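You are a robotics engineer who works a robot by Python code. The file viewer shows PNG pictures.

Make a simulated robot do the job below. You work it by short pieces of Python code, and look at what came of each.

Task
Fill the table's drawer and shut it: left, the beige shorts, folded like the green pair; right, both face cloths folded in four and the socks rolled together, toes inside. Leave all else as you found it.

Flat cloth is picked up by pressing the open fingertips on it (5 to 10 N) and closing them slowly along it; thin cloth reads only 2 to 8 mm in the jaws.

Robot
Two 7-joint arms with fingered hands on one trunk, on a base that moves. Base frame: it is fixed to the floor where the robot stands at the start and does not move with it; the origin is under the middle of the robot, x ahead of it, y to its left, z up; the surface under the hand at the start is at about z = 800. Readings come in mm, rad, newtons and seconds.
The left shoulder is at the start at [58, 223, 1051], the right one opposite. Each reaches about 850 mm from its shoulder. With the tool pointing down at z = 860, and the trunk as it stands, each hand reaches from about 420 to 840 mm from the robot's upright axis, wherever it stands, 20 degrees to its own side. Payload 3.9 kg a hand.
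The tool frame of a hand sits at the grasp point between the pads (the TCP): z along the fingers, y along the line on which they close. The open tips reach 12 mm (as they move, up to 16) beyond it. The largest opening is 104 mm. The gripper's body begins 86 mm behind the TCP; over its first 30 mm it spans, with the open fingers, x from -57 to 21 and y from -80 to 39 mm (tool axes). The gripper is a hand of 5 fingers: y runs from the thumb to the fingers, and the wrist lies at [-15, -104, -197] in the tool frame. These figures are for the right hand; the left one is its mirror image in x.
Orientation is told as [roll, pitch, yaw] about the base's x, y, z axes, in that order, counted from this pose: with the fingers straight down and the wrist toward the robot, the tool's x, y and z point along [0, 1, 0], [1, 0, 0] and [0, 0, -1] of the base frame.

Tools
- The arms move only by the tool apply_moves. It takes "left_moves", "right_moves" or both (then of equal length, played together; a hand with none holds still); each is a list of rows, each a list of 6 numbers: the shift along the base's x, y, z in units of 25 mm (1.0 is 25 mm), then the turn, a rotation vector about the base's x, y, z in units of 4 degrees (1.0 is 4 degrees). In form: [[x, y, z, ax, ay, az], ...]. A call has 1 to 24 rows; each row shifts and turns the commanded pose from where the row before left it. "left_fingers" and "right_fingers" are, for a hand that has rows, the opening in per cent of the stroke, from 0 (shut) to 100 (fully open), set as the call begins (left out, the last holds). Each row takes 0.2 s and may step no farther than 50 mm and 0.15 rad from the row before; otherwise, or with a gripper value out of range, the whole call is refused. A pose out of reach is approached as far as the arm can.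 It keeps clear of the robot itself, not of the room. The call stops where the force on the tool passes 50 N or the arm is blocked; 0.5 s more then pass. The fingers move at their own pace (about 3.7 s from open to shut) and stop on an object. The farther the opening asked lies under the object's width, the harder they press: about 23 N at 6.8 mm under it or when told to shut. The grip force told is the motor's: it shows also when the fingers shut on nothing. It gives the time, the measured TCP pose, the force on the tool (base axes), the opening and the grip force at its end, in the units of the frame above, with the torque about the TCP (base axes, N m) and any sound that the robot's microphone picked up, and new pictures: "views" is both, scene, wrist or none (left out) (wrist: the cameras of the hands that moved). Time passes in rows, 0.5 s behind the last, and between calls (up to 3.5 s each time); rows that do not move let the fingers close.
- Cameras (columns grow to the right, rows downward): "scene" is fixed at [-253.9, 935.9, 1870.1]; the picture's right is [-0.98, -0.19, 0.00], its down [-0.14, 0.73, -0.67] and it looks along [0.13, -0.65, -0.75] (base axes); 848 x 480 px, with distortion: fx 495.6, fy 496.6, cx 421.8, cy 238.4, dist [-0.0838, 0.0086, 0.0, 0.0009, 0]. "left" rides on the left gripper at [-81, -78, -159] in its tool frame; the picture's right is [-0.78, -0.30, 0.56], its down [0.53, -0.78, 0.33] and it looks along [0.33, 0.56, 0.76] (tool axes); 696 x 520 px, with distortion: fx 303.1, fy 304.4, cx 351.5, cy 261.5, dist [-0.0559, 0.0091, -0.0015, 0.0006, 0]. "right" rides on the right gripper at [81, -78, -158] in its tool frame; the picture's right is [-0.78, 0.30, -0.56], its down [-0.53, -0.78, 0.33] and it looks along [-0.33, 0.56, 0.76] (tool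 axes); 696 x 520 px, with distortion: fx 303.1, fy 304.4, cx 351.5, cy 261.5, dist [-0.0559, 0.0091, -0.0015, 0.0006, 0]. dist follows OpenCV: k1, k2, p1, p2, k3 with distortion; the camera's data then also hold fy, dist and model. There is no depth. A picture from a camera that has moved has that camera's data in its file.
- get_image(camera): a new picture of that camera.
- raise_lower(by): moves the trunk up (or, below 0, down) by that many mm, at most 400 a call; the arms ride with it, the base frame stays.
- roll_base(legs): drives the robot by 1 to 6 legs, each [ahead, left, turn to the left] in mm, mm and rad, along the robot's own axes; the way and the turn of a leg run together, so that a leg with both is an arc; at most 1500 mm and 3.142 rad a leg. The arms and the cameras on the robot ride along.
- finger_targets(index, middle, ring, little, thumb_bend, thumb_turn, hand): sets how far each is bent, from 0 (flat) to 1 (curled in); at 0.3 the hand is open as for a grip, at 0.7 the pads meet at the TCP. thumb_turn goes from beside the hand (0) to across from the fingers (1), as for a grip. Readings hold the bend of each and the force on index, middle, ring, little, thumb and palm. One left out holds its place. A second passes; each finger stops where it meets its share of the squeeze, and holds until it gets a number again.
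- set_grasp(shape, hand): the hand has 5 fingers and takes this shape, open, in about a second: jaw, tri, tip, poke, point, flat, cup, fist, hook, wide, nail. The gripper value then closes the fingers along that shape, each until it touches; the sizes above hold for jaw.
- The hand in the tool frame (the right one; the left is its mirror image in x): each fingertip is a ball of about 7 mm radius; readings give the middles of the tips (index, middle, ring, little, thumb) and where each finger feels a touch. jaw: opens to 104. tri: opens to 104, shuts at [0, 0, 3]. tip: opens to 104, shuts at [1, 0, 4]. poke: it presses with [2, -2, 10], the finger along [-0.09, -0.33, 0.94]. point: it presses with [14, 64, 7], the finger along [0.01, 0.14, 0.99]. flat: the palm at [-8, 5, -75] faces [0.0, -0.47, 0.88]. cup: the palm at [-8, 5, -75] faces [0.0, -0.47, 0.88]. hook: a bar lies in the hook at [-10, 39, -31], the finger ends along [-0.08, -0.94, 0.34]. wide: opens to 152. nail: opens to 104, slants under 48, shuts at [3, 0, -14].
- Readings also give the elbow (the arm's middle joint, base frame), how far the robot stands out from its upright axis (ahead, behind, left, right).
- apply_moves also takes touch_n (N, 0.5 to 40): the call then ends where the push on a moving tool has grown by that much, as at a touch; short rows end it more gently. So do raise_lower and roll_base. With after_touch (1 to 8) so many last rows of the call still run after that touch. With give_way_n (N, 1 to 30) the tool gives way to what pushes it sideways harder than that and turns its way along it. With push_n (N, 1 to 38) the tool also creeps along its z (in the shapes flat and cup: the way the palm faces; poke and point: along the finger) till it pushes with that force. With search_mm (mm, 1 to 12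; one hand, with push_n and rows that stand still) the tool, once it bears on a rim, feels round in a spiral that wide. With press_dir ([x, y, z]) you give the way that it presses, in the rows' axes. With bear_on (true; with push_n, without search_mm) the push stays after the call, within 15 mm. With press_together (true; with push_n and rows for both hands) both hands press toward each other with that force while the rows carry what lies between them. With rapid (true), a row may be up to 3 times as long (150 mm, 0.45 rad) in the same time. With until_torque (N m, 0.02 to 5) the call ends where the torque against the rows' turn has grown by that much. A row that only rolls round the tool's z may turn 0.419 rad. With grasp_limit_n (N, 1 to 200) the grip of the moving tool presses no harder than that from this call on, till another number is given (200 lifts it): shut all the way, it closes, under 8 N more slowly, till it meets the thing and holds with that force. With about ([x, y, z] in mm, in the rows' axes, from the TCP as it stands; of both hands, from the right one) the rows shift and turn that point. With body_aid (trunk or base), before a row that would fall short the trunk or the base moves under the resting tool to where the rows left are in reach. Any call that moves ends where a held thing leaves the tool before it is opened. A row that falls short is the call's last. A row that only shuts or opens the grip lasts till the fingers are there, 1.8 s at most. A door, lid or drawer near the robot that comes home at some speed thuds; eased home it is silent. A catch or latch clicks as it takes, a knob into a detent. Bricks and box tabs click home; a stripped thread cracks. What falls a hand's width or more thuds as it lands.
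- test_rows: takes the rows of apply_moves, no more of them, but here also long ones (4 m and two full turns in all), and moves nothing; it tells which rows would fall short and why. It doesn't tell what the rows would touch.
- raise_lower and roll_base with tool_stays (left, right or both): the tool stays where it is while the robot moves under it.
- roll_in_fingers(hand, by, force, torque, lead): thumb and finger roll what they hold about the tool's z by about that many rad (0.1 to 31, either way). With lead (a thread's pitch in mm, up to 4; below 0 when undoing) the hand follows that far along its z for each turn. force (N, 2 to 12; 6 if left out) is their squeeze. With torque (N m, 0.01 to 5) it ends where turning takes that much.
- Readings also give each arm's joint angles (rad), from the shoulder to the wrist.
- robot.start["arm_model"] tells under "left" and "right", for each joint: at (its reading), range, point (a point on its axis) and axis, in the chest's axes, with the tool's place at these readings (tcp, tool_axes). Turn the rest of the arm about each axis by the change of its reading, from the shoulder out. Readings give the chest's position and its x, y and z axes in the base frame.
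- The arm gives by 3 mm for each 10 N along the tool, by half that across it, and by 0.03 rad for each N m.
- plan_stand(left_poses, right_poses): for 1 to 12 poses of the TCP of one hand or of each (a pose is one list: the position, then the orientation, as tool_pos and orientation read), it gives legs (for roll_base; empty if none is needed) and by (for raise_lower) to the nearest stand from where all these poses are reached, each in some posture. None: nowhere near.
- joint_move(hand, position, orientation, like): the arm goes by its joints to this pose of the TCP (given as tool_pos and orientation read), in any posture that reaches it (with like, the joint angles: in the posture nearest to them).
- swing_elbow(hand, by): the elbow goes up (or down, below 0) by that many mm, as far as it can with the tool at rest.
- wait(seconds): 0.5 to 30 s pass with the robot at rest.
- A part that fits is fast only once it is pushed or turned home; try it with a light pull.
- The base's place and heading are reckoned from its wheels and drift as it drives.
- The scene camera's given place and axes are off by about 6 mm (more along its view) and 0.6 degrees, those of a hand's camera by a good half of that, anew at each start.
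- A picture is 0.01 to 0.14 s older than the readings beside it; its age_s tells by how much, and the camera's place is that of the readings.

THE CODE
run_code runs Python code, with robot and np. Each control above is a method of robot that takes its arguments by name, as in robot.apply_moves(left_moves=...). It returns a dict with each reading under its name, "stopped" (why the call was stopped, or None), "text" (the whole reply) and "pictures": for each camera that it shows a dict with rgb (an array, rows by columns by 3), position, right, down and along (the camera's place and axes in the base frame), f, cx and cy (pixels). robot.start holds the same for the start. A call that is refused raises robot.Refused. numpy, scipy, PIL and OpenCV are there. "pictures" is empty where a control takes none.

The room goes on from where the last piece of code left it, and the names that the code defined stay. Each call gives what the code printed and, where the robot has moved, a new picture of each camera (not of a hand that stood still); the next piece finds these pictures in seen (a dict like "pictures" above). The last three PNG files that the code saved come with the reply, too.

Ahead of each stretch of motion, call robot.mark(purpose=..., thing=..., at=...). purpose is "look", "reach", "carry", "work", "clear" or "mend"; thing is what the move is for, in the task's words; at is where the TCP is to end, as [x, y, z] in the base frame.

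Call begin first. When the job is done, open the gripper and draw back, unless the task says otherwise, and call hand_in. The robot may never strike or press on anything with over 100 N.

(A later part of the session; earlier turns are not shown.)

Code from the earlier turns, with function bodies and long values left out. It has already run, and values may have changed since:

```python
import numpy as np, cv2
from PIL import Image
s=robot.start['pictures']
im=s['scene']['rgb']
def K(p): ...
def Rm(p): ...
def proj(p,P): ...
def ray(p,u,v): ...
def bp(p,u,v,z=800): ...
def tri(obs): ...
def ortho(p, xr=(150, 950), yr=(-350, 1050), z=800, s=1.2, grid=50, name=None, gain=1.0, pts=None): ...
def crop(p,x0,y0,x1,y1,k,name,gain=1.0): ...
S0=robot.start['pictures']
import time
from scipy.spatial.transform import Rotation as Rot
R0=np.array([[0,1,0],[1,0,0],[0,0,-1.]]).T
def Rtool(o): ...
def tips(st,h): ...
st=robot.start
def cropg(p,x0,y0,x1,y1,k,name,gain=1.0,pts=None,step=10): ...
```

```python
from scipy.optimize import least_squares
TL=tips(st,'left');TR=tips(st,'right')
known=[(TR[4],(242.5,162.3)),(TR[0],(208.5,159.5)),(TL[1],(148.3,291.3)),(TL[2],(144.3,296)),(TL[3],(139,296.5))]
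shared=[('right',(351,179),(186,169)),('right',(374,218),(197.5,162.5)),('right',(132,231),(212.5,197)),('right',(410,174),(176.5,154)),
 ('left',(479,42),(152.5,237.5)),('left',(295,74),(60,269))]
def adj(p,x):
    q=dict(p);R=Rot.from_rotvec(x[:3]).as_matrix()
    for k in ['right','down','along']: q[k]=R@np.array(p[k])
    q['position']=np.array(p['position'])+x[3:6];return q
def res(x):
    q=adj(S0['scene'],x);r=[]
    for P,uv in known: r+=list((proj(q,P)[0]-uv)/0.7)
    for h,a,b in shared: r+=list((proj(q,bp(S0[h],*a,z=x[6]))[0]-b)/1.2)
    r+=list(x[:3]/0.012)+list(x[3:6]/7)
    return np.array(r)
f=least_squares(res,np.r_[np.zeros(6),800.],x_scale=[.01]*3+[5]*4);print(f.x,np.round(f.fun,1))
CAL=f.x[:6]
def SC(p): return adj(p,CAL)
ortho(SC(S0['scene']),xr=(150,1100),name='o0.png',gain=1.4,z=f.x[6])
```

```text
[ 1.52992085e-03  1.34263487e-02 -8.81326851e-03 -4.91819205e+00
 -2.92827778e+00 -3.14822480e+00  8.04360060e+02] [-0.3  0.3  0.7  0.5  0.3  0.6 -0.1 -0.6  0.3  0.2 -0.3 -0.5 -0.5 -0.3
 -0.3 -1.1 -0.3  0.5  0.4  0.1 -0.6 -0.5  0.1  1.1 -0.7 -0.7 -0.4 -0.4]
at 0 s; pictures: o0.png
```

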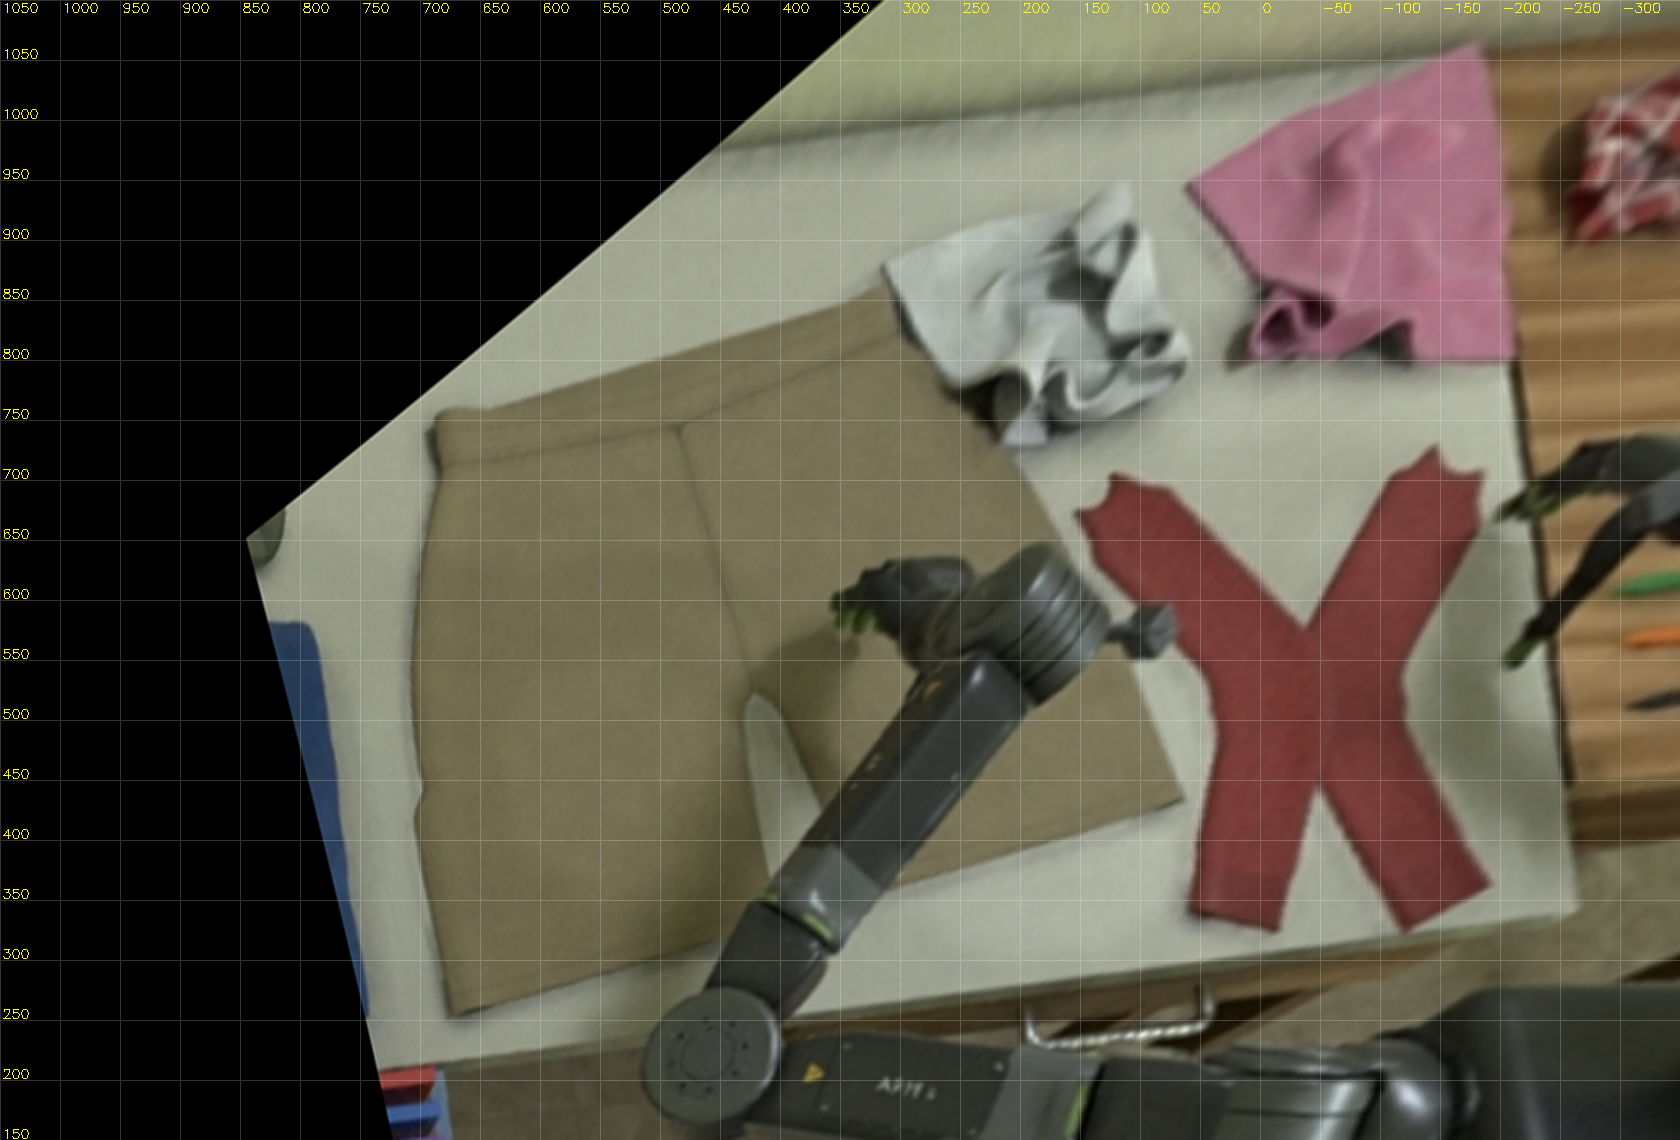

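```python
ST=dict(robot.start)
LOG=[]
def upd(r):
    global ST
    for k,v in r.items():
        if k!='pictures': ST[k]=v
    return r
def pos(h): return np.array(ST[h+'_tool_pos'],float)
def rot(h): return Rot.from_euler('xyz',ST[h+'_orientation'])
def E(r=0,p=0,y=0): return Rot.from_euler('xyz',[r,p,y],degrees=True)
def show(r=None,hs=('left','right')):
    if r is not None and r.get('stopped'): print('STOPPED:',r['stopped'])
    for h in hs:
        print(h,'pos',ST[h+'_tool_pos'],'ori',np.round(np.degrees(ST[h+'_orientation']),1),'F',ST[h+'_wrist_force'],'w',ST[h+'_width'],'g',ST[h+'_grasp_force'],'ff',ST[h+'_finger forces'],'elb',ST[h+'_elbow'])
def mkrows(p0,r0,P,Rs):
    rows=[]
    for p,r in zip(P,Rs):
        rows.append(list((np.array(p)-p0)/25)+list(np.degrees((r*r0.inv()).as_rotvec())/4));p0=np.array(p,float);r0=r
    return [[float(a) for a in r] for r in rows]
from scipy.interpolate import PchipInterpolator, CubicSpline
from scipy.spatial.transform import Slerp
def spline(p0,r0,wps,n=None,v=40,w=0.12,ease=True):
    # wps: list of (pos,Rot); smooth path through them, sampled in rows
    P=[np.array(p0,float)]+[np.array(a[0],float) for a in wps];Rs=[r0]
    for a in wps: Rs.append(a[1] if a[1] is not None else Rs[-1])
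    d=[max(np.linalg.norm(P[i+1]-P[i])/v,(Rs[i+1]*Rs[i].inv()).magnitude()/w,1e-3) for i in range(len(wps))]
    t=np.r_[0,np.cumsum(d)]
    f=PchipInterpolator(t,np.array(P));sl=Slerp(t,Rot.concatenate(Rs))
    m=n or max(1,int(np.ceil(t[-1]*(1.15 if ease else 1))))
    while True:
        u=np.arange(1,m+1)/m
        if ease and m>3: u=0.7*u+0.3*(3*u*u-2*u**3)
        tt=np.clip(u*t[-1],0,t[-1]);PP=f(tt);RR=[sl(x) for x in tt]
        rows=mkrows(P[0],r0,PP,RR);a=np.array(rows)
        if n or (np.linalg.norm(a[:,:3],axis=1).max()*25<49 and np.radians(np.linalg.norm(a[:,3:],axis=1).max()*4)<0.148): return rows
        m+=1
def plan(left=None,right=None,n=None,**k):
    d={h:w for h,w in (('left',left),('right',right)) if w is not None}
    if n is None: n=max(len(spline(pos(h),rot(h),w,**k)) for h,w in d.items())
    return {h+'_moves':spline(pos(h),rot(h),w,n=n,**k) for h,w in d.items()}
def test(**m):
    r=robot.test_rows(**m);print(r['text'] if isinstance(r,dict) else r)
def run(m,**k):
    n=len(next(iter(m.values())));r=None
    parts=int(np.ceil(n/24));sz=int(np.ceil(n/parts))
    for i in range(0,n,sz):
        r=upd(robot.apply_moves(**{a:b[i:i+sz] for a,b in m.items()},**k));LOG.append(r['text'])
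        if r['stopped']: print('STOPPED:',r['stopped']);break
    return r
def campose(h,p,r):
    T=r.as_matrix()@R0;q=dict(S0[h]);T0=Rtool(robot.start[h+'_orientation']);p0=np.array(robot.start[h+'_tool_pos'])
    M=T@T0.T
    for k in ['right','down','along']: q[k]=M@np.array(S0[h][k])
    q['position']=np.array(p)+M@(np.array(S0[h]['position'])-p0);return q
for P,r in [((430,620,1060),E(0,0,75)),((450,600,1060),E(0,-15,60)),((400,650,1080),E(0,-10,80))]:
    q=campose('left',P,r)
    print(np.round(proj(q,[[260,760,800],[580,800,800],[650,830,800],[900,850,800],[850,1200,800],[220,1150,800]])).tolist())
    test(**plan(left=[(P,r)]))
```

```text
[[330.0, 356.0], [453.0, 200.0], [472.0, 158.0], [577.0, 32.0], [416.0, 28.0], [251.0, 240.0]]
every row is in reach
left fingertips at the last pose, as now bent (base frame): [[450.0, 674.0, 1058.0], [434.0, 679.0, 1057.0], [418.0, 685.0, 1061.0], [402.0, 686.0, 1080.0], [414.0, 562.0, 1059.0]]
[[329.0, 439.0], [432.0, 265.0], [443.0, 229.0], [507.0, 126.0], [385.0, 144.0], [251.0, 333.0]]
every row is in reach
left fingertips at the last pose, as now bent (base frame): [[483.0, 646.0, 1073.0], [469.0, 655.0, 1073.0], [454.0, 664.0, 1077.0], [437.0, 664.0, 1094.0], [421.0, 551.0, 1044.0]]
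[[371.0, 379.0], [521.0, 233.0], [544.0, 192.0], [674.0, 68.0], [490.0, 62.0], [303.0, 253.0]]
every row is in reach
left fingertips at the last pose, as now bent (base frame): [[415.0, 705.0, 1088.0], [398.0, 709.0, 1088.0], [382.0, 712.0, 1092.0], [366.0, 709.0, 1110.0], [389.0, 592.0, 1069.0]]
at 0 s; pictures: scene
```

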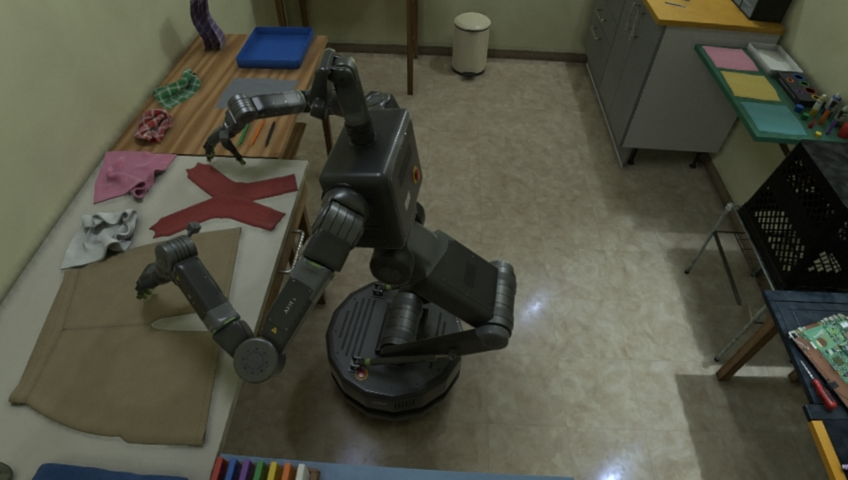

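```python
robot.mark(purpose="look",thing="the green pair",at=[430,640,1060])
r=run(plan(left=[((490,420,930),E(0,-3,20)),((430,640,1060),E(0,-10,80))]))
show(r)
```

```text
left pos [429.6, 639.4, 1060.9] ori [  0.3 -10.   80. ] F [0.0, -0.1, 0.0] w 103.6 g 0.0 ff [0.1, 0.1, 0.0, 0.0, 0.0, 0.0] elb [146.0, 539.0, 1062.0]
right pos [587.1, -175.8, 839.8] ori [-0.1  0.1  0. ] F [-0.4, -0.2, -0.3] w 103.6 g 0.1 ff [0.0, 0.0, 0.0, 0.1, 0.1, 0.0] elb [301.0, -418.0, 948.0]
at 4 s; pictures: scene, left
```

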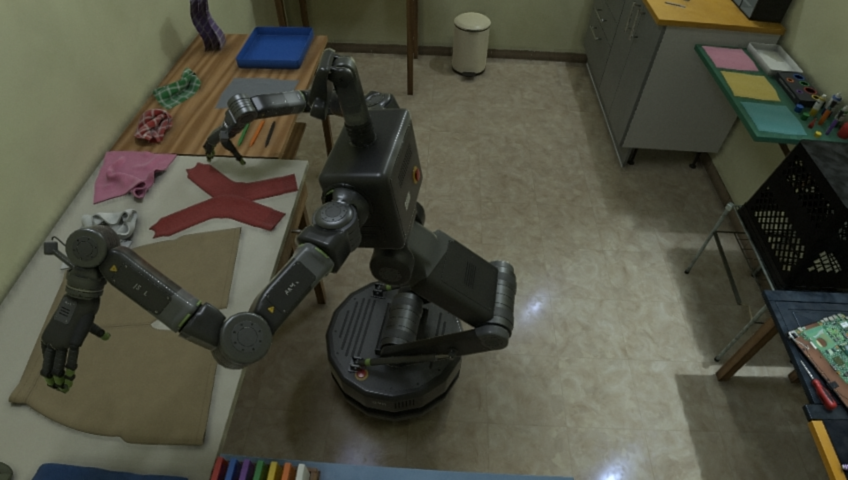

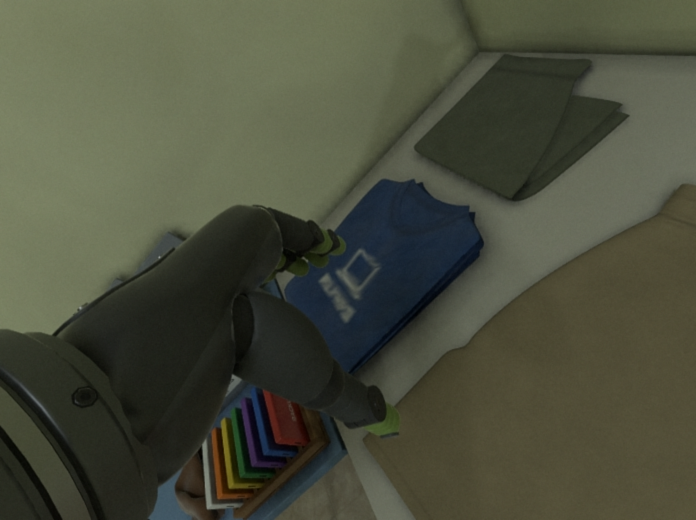

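```python
V1=dict(seen)
crop(V1['left'],400,30,660,220,6,'c0.png',2.2)
ortho(V1['left'],xr=(520,980),yr=(650,1150),z=808,s=2.6,name='o1.png',gain=2.2)
ortho(SC(V1['scene']),xr=(150,1100),name='o0.png',gain=1.4,z=804)
```

```text
at 4 s; pictures: c0.png, o1.png, o0.png
```

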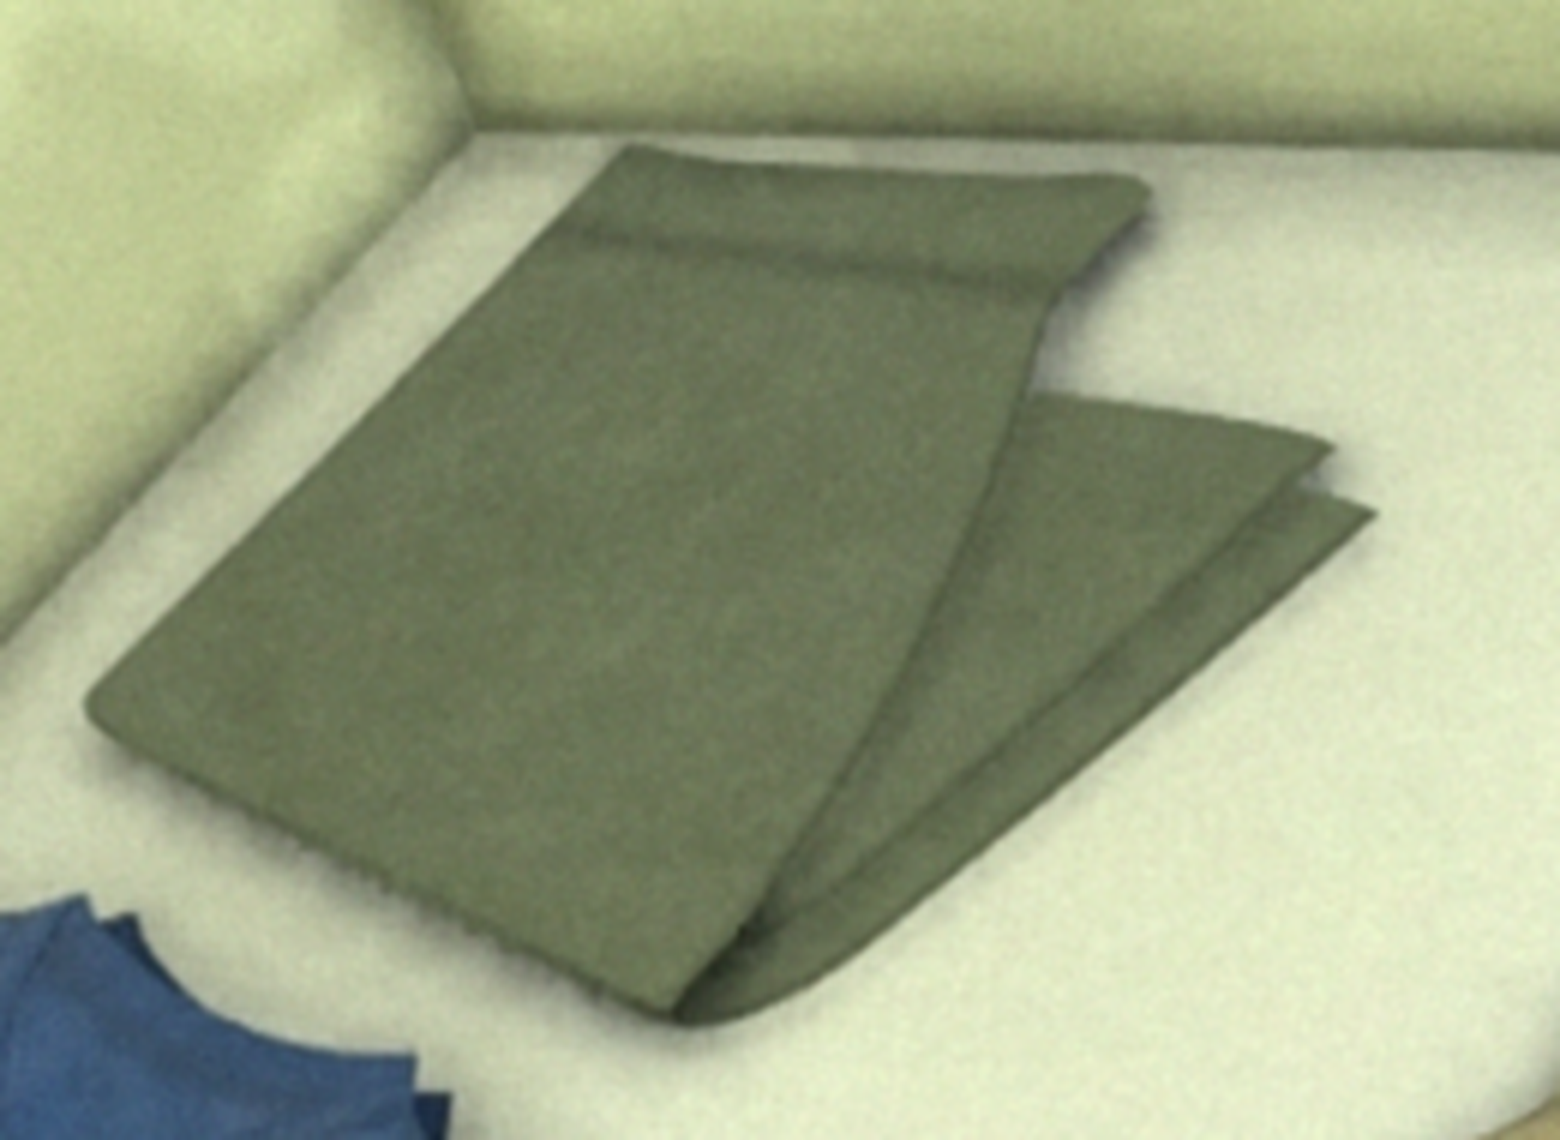

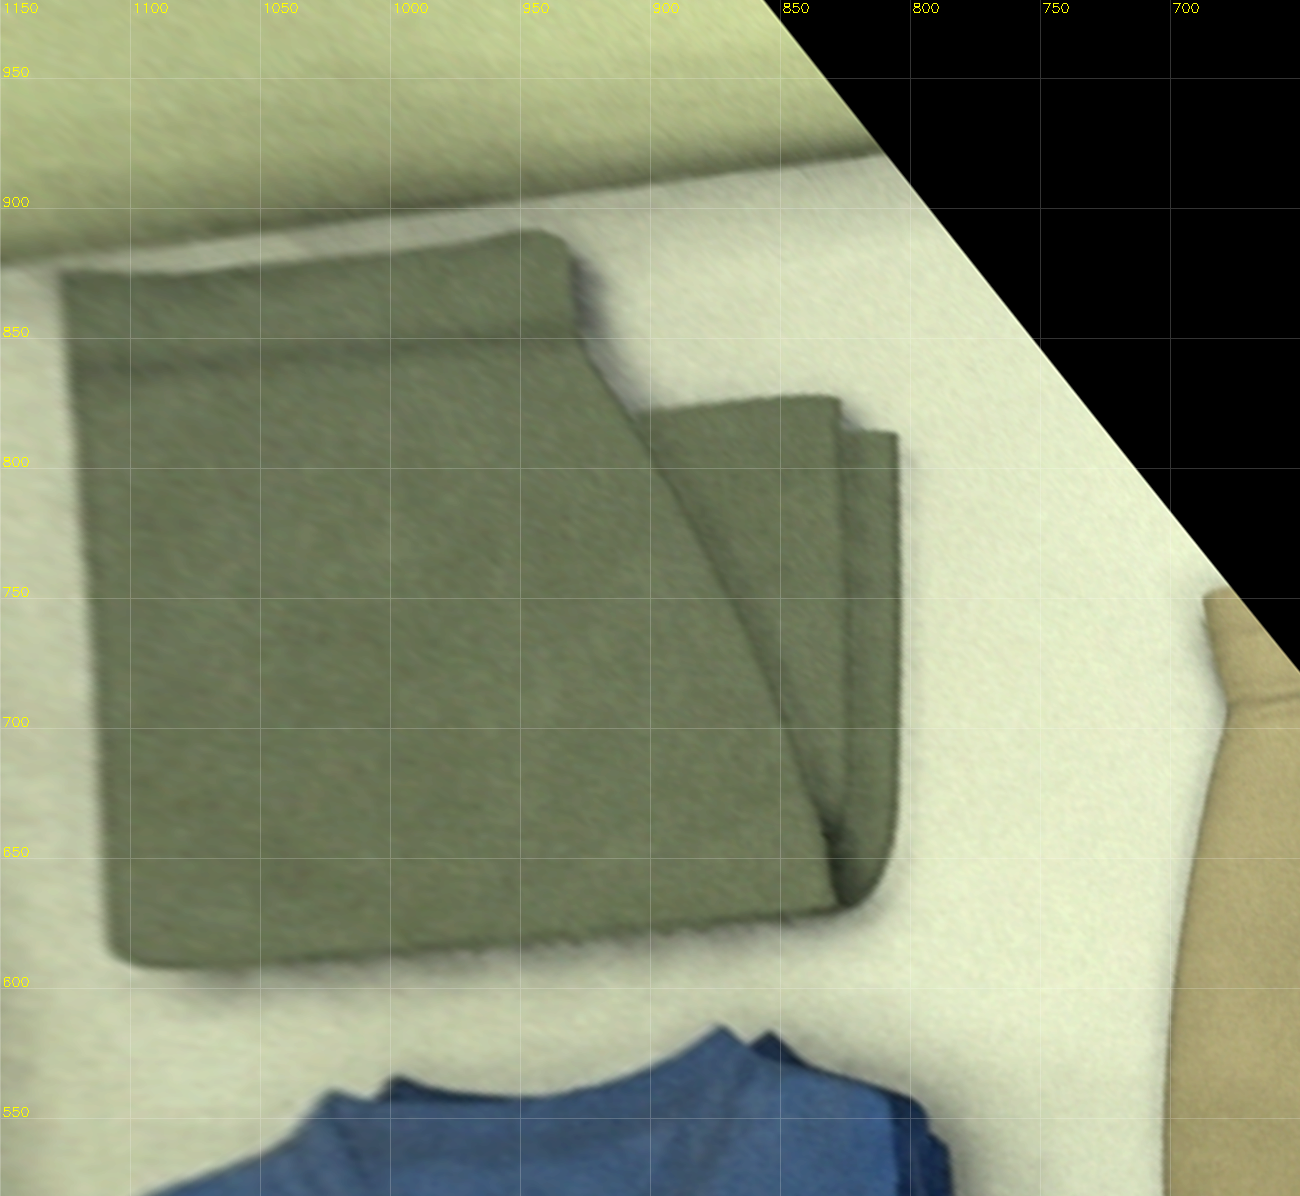

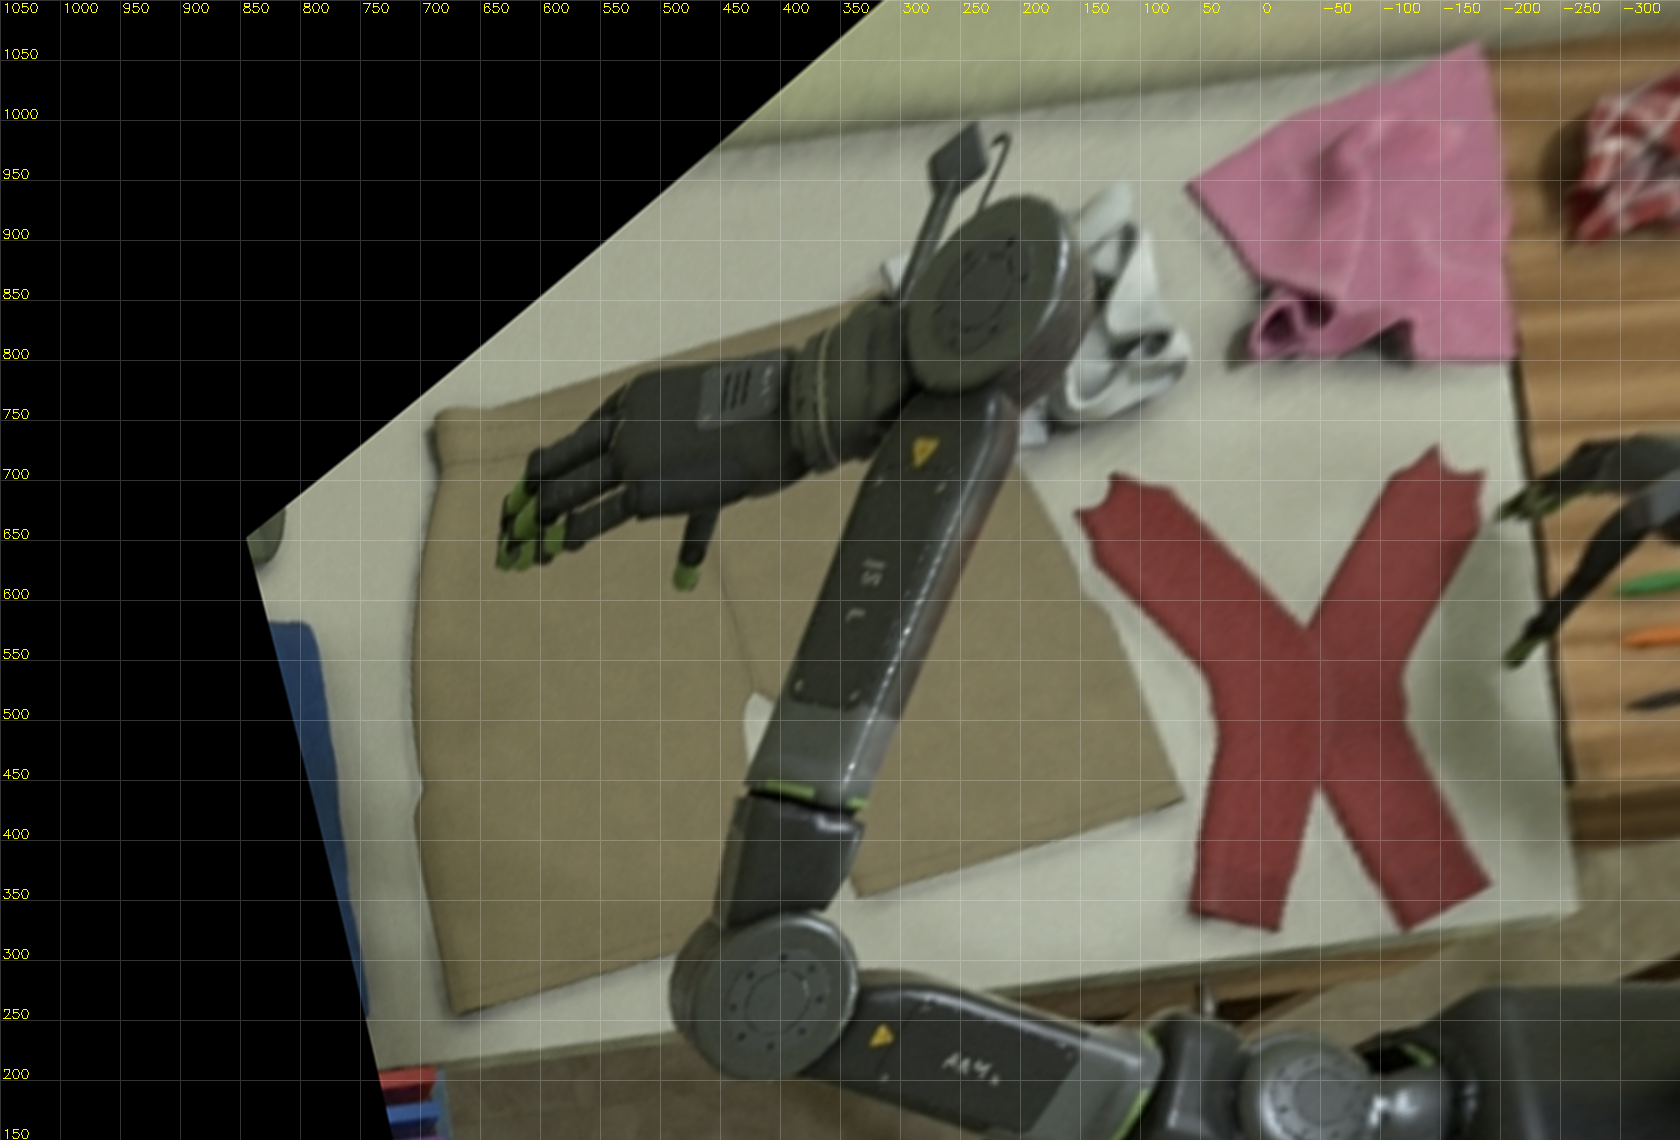

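```python
sc=SC(V1['scene'])
def bpy(p,u,v,y):
    o,d=ray(p,u,v); return o+d*(y-o[1])/d[1]
cropg(sc,260,90,540,430,4,'c0.png',2.0,step=20)
ortho(V1['left'],xr=(-150,500),yr=(550,1250),z=804,s=1.6,name='o1.png',gain=2.0)
for n,(u,v) in dict(waist=(391,267),chestFT=(321,178),chestBT=(388,176),chestBB=(402,246),chestFB=(352,246),knee=(493,336)).items():
    print(n,[np.round(bpy(sc,u,v,y)) for y in (80,110,140)])
for z in (200,250,300): print(z,np.round(bp(sc,327,345,z)),np.round(bp(sc,461,358,z)))
print(robot.plan_stand(left_poses=[[450,100,812,0,0,0.5]],right_poses=[[820,350,812,0,0,0.6]]))
```

```text
waist [array([-24.,  80., 749.]), array([-32., 110., 789.]), array([-40., 140., 828.])]
chestFT [array([ 142.,   80., 1059.]), array([ 128.,  110., 1087.]), array([ 114.,  140., 1115.])]
chestBT [array([ -28.,   80., 1094.]), array([ -36.,  110., 1121.]), array([ -44.,  140., 1148.])]
chestBB [array([-58.,  80., 849.]), array([-65., 110., 885.]), array([-72., 140., 921.])]
chestFB [array([ 86.,  80., 816.]), array([ 74., 110., 853.]), array([ 62., 140., 890.])]
knee [array([-351.,   80.,  471.]), array([-348.,  110.,  520.]), array([-344.,  140.,  569.])]
200 [246.  75. 200.] [-260.   31.  200.]
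250 [231. 101. 250.] [-260.   58.  250.]
300 [216. 126. 300.] [-260.   85.  300.]
{'stopped': None, 'text': 'legs: [[150.0, 0.0, 0.0], [0.0, 0.0, 1.047]]\nby: 0.0', 'legs': [[150.0, 0.0, 0.0], [0.0, 0.0, 1.047]], 'by': 0.0, 'pictures': {}}
at 4 s; pictures: scene, c0.png, o1.png
```

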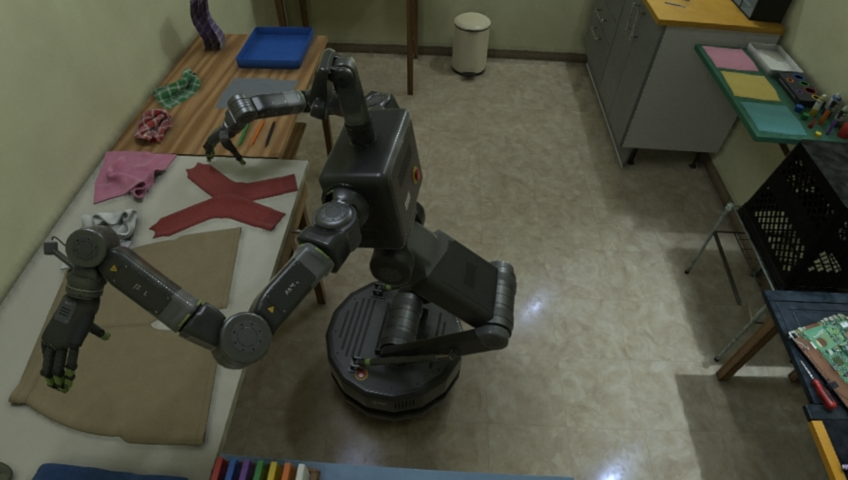

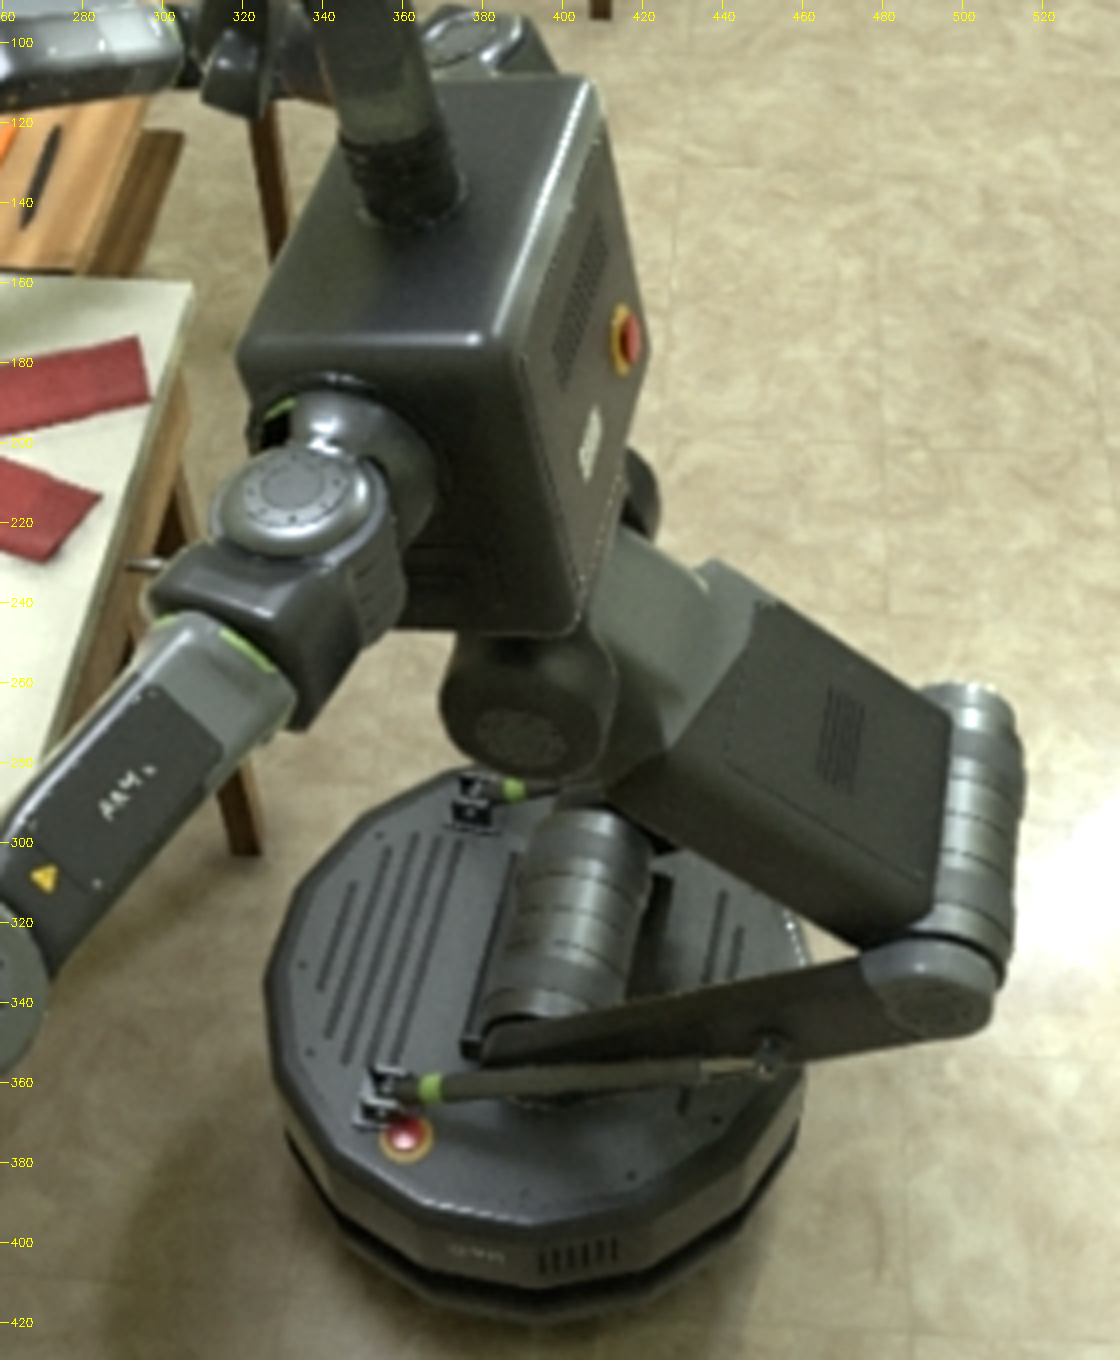

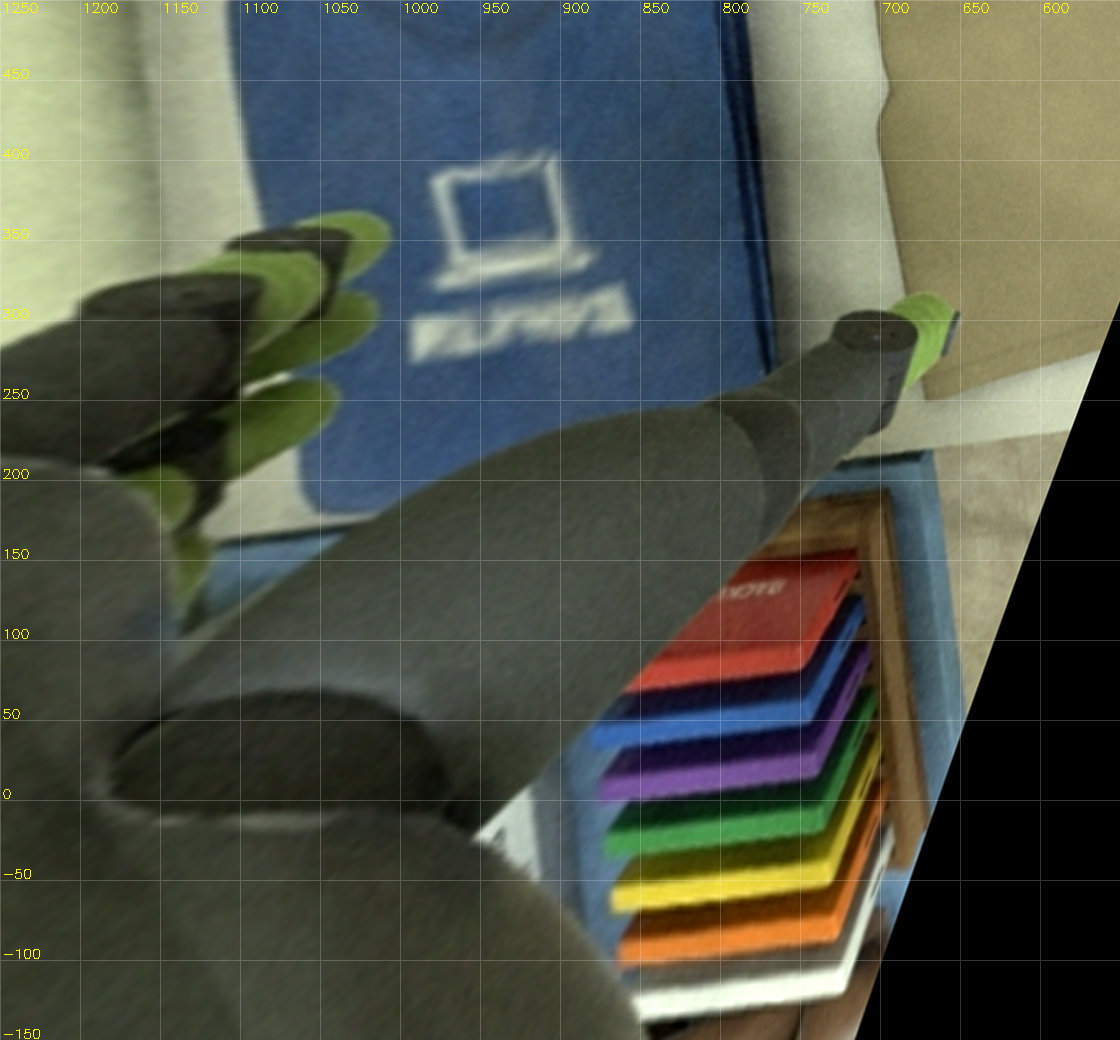

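```python
AM=robot.start['arm_model']
CH0=np.array(robot.start['chest position'])-np.array([1.3,-1.7,0]);CA0=np.array(robot.start['chest axes']).T
def fk(h,q):
    m=AM[h];R=np.eye(3);t=np.zeros(3);pts=[]
    for i in range(7):
        p=np.array(m['point'][i]);a=np.array(m['axis'][i]);a=a/np.linalg.norm(a)
        pts.append(R@p+t)
        th=q[i]-m['at'][i];Kx=np.array([[0,-a[2],a[1]],[a[2],0,-a[0]],[-a[1],a[0],0]])
        Ri=np.eye(3)+np.sin(th)*Kx+(1-np.cos(th))*Kx@Kx
        t=t+R@(p-Ri@p);R=R@Ri
    return np.array(pts),R@np.array(m['tcp'])+t,R@np.array(m['tool_axes']).T
def chest(b,dz=0):
    Rz=Rot.from_euler('z',b[2],degrees=True).as_matrix()
    return Rz@CH0+np.array([b[0],b[1],dz]),Rz@CA0
def segd(a,b,c,d):
    t=np.linspace(0,1,9)[:,None];P=a+(b-a)*t;v=d-c
    s=np.clip((P-c)@v/max(v@v,1e-9),0,1)[:,None]
    return np.linalg.norm(P-c-s*v,axis=1).min()
def caps(h,q):
    p,t,R=fk(h,q);sx=1 if h=='right' else -1
    cam=t+R@np.array([81*sx,-78,-159]);palm=t+R@np.array([-15*sx,0,-60])
    return [(p[1],p[3],55),(p[3],p[5],48),(p[5],p[6],55),(p[6],palm,45),(cam,cam+.1,28)]
def boxd(c):
    t=np.linspace(0,1,7)[:,None];P=c[0]+(c[1]-c[0])*t
    d=np.maximum(np.maximum(np.array([-70,-130,-190])-P,P-np.array([100,130,70])),0)
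    return np.linalg.norm(d,axis=1).min()-c[2]
QS={'left':np.array(robot.start['left_joint angles']),'right':np.array(robot.start['right_joint angles'])}
def solve2(b,tg,dz=0,q0=None,want=40):
    c,A=chest(b,dz);hs=list(tg)
    def res(x,rep=False):
        r=[];C={};err={}
        for i,h in enumerate(hs):
            q=x[7*i:7*i+7];p,t,R=fk(h,q)
            e=A@t+c-tg[h][0];w=Rot.from_matrix((A@R)@(tg[h][1].as_matrix()@R0).T).as_rotvec()
            r+=list(e)+list(w*300)+list((q-QS[h])*0.3);C[h]=caps(h,q);err[h]=(round(np.linalg.norm(e),1),round(np.degrees(np.linalg.norm(w)),1),np.round(A@p[3]+c))
            r.append(max(0,890-(A@p[3]+c)[2])*.3)
        ds=[boxd(k) for h in hs for k in C[h][1:]]
        dd=[segd(a[0],a[1],k[0],k[1])-a[2]-k[2] for a in C[hs[0]] for k in C[hs[-1]]] if len(hs)>1 else [999]
        if rep: return err,round(min(ds)),round(min(dd))
        return np.array(r+[max(0,want-d)*.1 for d in ds+dd])
    lo=np.concatenate([np.array(AM[h]['range'])[:,0]+.03 for h in hs]);hi=np.concatenate([np.array(AM[h]['range'])[:,1]-.03 for h in hs])
    x0=np.concatenate([(q0 or QS)[h] for h in hs])
    f=least_squares(res,np.clip(x0,lo+.01,hi-.01),bounds=(lo,hi),max_nfev=40)
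    return res(f.x,True),np.round(f.x,2)
print('leg',bp(sc,322,303,0))
Cc=np.array([522,420.]);ang=np.radians(16);U=np.array([np.cos(ang),np.sin(ang)]);Vv=np.array([-np.sin(ang),np.cos(ang)])
def uv(u,v,z=812): return np.r_[Cc+u*U+v*Vv,z]
t0=time.time()
tg={'left':(uv(-143,-292),E(0,0,20)),'right':(uv(243,-178),E(0,0,36))}
for b in [(120,-80,35),(140,-40,35),(140,-40,25),(140,0,30),(120,-40,45),(140,-80,25)]:
    print(b,solve2(b,tg))
tg={'left':(uv(-108,287),E(0,0,20)),'right':(uv(211,194),E(0,0,20))}
for b in [(100,250,35),(100,200,45),(80,300,35),(100,250,45)]:
    print(b,solve2(b,tg))
print(time.time()-t0)
```

```text
leg [ 393.84997986 -228.81623792    0.        ]
(120, -80, 35) (({'left': (np.float64(0.3), np.float64(0.0), array([255., 351., 931.])), 'right': (np.float64(8.6), np.float64(1.0), array([ 518.,    9., 1030.]))}, 119, 7), array([ 1.35,  0.22, -1.39,  2.16,  0.63, -1.82,  1.43,  1.69, -0.14,
       -1.86,  0.15, -1.51,  0.85, -2.78]))
(140, -40, 35) (({'left': (np.float64(0.0), np.float64(0.0), array([290., 351., 899.])), 'right': (np.float64(0.0), np.float64(0.0), array([ 597.,  -30., 1005.]))}, 80, 40), array([ 1.25,  0.09, -1.37,  2.2 ,  0.53, -1.98,  1.45,  1.58,  0.16,
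       -1.34,  0.75, -2.2 ,  1.06, -2.49]))
(140, -40, 25) (({'left': (np.float64(0.4), np.float64(0.0), array([343., 373., 941.])), 'right': (np.float64(6.6), np.float64(0.8), array([ 516.,   15., 1032.]))}, 82, 4), array([ 1.38,  0.26, -1.46,  2.32,  0.66, -1.98,  1.7 ,  1.71, -0.3 ,
       -2.15,  0.17, -1.21,  0.82, -2.8 ]))
(140, 0, 30) (({'left': (np.float64(0.0), np.float64(0.0), array([348., 374., 944.])), 'right': (np.float64(0.0), np.float64(0.0), array([ 599.,  -30., 1040.]))}, 62, 40), array([ 1.4 ,  0.05, -1.5 ,  2.2 ,  0.67, -1.98,  1.72,  1.71,  0.16,
       -1.69,  0.83, -1.92,  0.94, -2.42]))
(120, -40, 45) (({'left': (np.float64(0.0), np.float64(0.0), array([234., 326., 890.])), 'right': (np.float64(0.0), np.float64(0.0), array([ 621.,  -41., 1010.]))}, 85, 40), array([ 1.21, -0.08, -1.36,  2.01,  0.48, -1.88,  1.25,  1.59,  0.48,
       -1.4 ,  0.98, -2.16,  1.08, -2.39]))
(140, -80, 25) (({'left': (np.float64(0.4), np.float64(0.0), array([305., 361., 915.])), 'right': (np.float64(27.8), np.float64(3.2), array([ 504.,  -14., 1027.]))}, 98, 10), array([ 1.27,  0.39, -1.33,  2.36,  0.6 , -1.97,  1.53,  1.67, -0.34,
       -1.76,  0.14, -1.65,  0.82, -2.75]))
(100, 250, 35) (({'left': (np.float64(0.0), np.float64(0.0), array([-22., 750., 890.])), 'right': (np.float64(0.0), np.float64(0.0), array([ 514.,  319., 1001.]))}, 194, 186), array([ 0.77,  0.92, -0.6 ,  2.34,  0.8 , -1.52,  0.72,  1.57, -0.06,
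       -1.34,  0.77, -2.44,  1.32, -2.01]))
(100, 200, 45) (({'left': (np.float64(0.0), np.float64(0.0), array([-40., 684., 890.])), 'right': (np.float64(0.0), np.float64(0.0), array([ 522.,  317., 1005.]))}, 232, 186), array([ 0.97,  0.76, -0.75,  2.07,  0.85, -1.44,  0.51,  1.59,  0.04,
       -1.34,  0.73, -2.42,  1.32, -1.97]))
(80, 300, 35) (({'left': (np.float64(0.0), np.float64(0.0), array([  6., 803., 890.])), 'right': (np.float64(0.0), np.float64(0.0), array([531., 316., 993.]))}, 163, 186), array([ 0.93,  0.82, -0.82,  2.37,  0.71, -1.61,  0.89,  1.55,  0.13,
       -1.34,  1.03, -2.43,  1.37, -1.97]))
(100, 250, 45) (({'left': (np.float64(0.0), np.float64(0.0), array([-28., 735., 890.])), 'right': (np.float64(0.0), np.float64(0.0), array([557., 315., 968.]))}, 209, 186), array([ 1.  ,  0.73, -0.85,  2.19,  0.79, -1.5 ,  0.67,  1.46,  0.23,
       -1.16,  1.09, -2.58,  1.49, -1.96]))
7.414193630218506
at 4 s; pictures: none, as the robot has not moved
```

```python
def base(): return np.array(ST['robot x, y, heading'],float)
def leg_to(x,y,hd):
    b=base();th=np.radians(hd)-b[2];c,s=np.cos(b[2]),np.sin(b[2])
    d=np.array([[c,s],[-s,c]])@(np.array([x,y])-b[:2])
    if abs(th)>1e-4:
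        V=np.array([[np.sin(th),-(1-np.cos(th))],[1-np.cos(th),np.sin(th)]])/th;d=np.linalg.solve(V,d)
    return [float(d[0]),float(d[1]),float(th)]
def body():
    print('base',ST['robot x, y, heading'],'chest',ST['chest position'],ST['chest axes'],'travel',ST['trunk travel left (down, up)'],'out',ST['stands out'])
robot.mark(purpose="reach",thing="the beige shorts",at=[805,316,812])
r=upd(robot.raise_lower(by=100));show(r);body()
print(leg_to(140,-20,35))
r=upd(robot.roll_base(legs=[leg_to(140,-20,35)]));show(r);body()
```

```text
left pos [430.2, 639.5, 1159.9] ori [ 0.2 -9.7 80. ] F [-0.3, -0.2, 0.1] w 103.6 g 0.1 ff [0.0, 0.0, 0.0, 0.0, 0.0, 0.1] elb [154.0, 525.0, 1150.0]
right pos [587.4, -175.1, 938.4] ori [-0.2  0.3 -0.1] F [0.0, -0.2, 0.1] w 103.6 g 0.0 ff [0.1, 0.1, 0.0, 0.0, 0.0, 0.1] elb [283.0, -416.0, 1100.0]
base [1.3, -1.7, 0.0] chest [-13.3, 1.6, 1159.5] [[0.9986, -0.0001, -0.0525], [0.0, 1.0, -0.0014], [0.0525, 0.0014, 0.9986]] travel [-275.0, 116.0] out [660.0, 380.0, 710.0, 490.0]
[128.77045302004296, -60.09086995091306, 0.6108652381980153]
left pos [124.6, 752.0, 1161.8] ori [ 1.000e-01 -1.010e+01  1.149e+02] F [-0.1, -0.1, 0.1] w 103.6 g 0.1 ff [0.0, 0.0, 0.0, 0.0, 0.0, 0.1] elb [-36.0, 501.0, 1150.0]
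right pos [720.3, 173.3, 940.8] ori [-0.2  0.2 34.8] F [0.2, 0.1, -0.5] w 103.6 g 0.0 ff [0.1, 0.0, 0.0, 0.0, 0.0, 0.0] elb [610.0, -198.0, 1100.0]
base [138.7, -16.5, 0.604] chest [126.2, -24.6, 1159.6] [[0.8195, 0.5708, -0.0513], [-0.5716, 0.8205, -0.0013], [0.0413, 0.0303, 0.9987]] travel [-274.0, 117.0] out [660.0, 380.0, 710.0, 490.0]
at 8 s; pictures: scene, right, left
```

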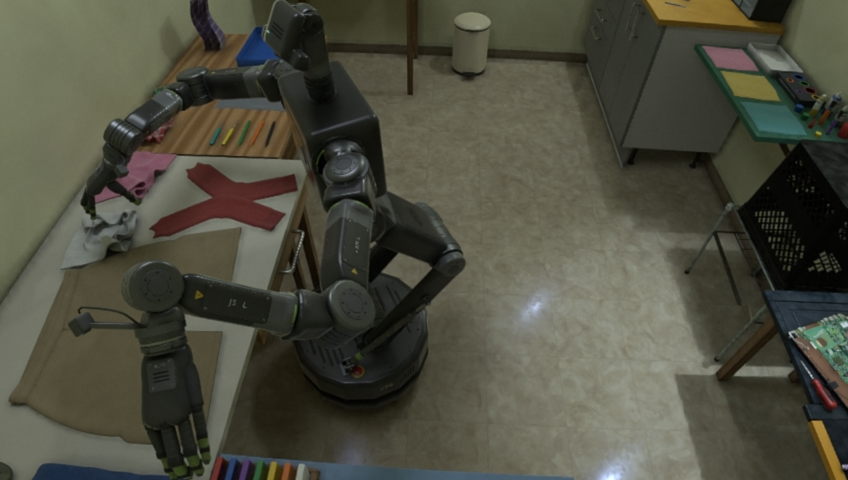

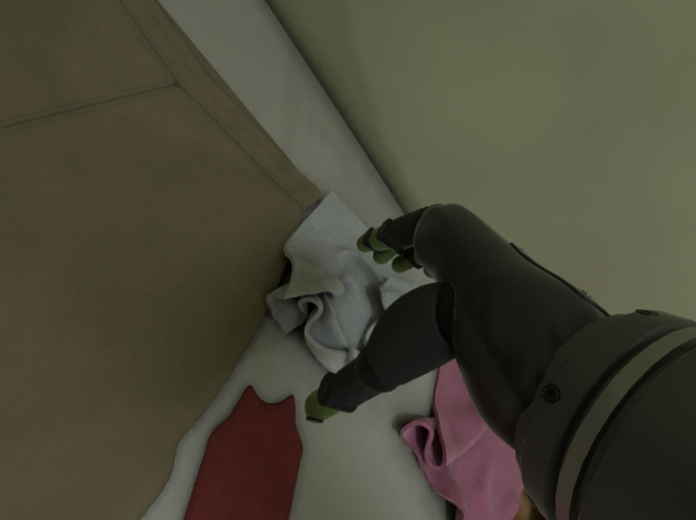

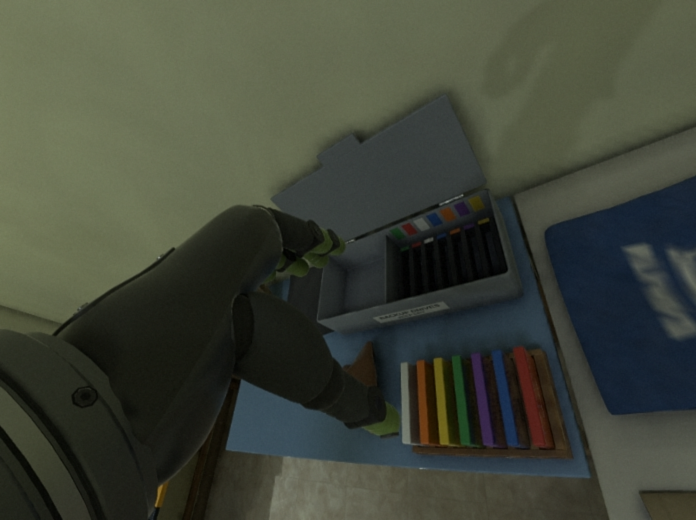

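```python
V2=dict(seen)
def setchest():
    global CH0,CA0
    b=base();Rz=Rot.from_euler('z',b[2]).as_matrix()
    CH0=Rz.T@(np.array(ST['chest position'])-np.array([b[0],b[1],0]));CA0=Rz.T@np.array(ST['chest axes']).T
setchest();print(CH0)
b=base();b[2]=np.degrees(b[2])
tg={'left':(uv(-143,-292),E(0,0,20)),'right':(uv(243,-178),E(0,0,36))}
print(solve2(b,tg))
print(ST['left_joint angles'],ST['right_joint angles'])
ortho(V2['right'],xr=(550,1050),yr=(0,600),z=804,s=2.2,name='o1.png',gain=2.0,pts=[uv(243,-178),uv(297,-194),uv(272,0),uv(230,0)])
m=plan(left=[((350,480,1080),E(0,0,70)),(uv(-143,-292,850),E(0,0,20)),(uv(-143,-292,812),E(0,0,20))],right=[(uv(243,-178,850),E(0,0,36)),(uv(243,-178,812),E(0,0,36))],n=24)
test(**m)
```

```text
[-1.48886889e+01  4.32370492e-01  1.15960000e+03]
(({'left': (np.float64(0.0), np.float64(0.0), array([209., 326., 925.])), 'right': (np.float64(2.7), np.float64(0.3), array([ 515.,   35., 1081.]))}, 104, 52), array([ 0.82,  0.12, -1.41,  1.99,  0.18, -1.74,  1.25,  1.34, -0.11,
       -0.93,  0.13, -2.44,  0.74, -2.86]))
[1.442, 1.211, -0.703, 1.468, 0.457, -2.012, 1.028] [1.379, 0.691, -1.286, 1.646, -2.264, 1.319, -2.196]
every row is in reach
left fingertips at the last pose, as now bent (base frame): [[523.0, 115.0, 809.0], [518.0, 131.0, 808.0], [513.0, 147.0, 812.0], [505.0, 160.0, 831.0], [411.0, 80.0, 809.0]]
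right fingertips at the last pose, as now bent (base frame): [[849.0, 354.0, 809.0], [859.0, 341.0, 808.0], [869.0, 327.0, 812.0], [877.0, 314.0, 831.0], [757.0, 280.0, 810.0]]
at 8 s; pictures: scene, o1.png
```

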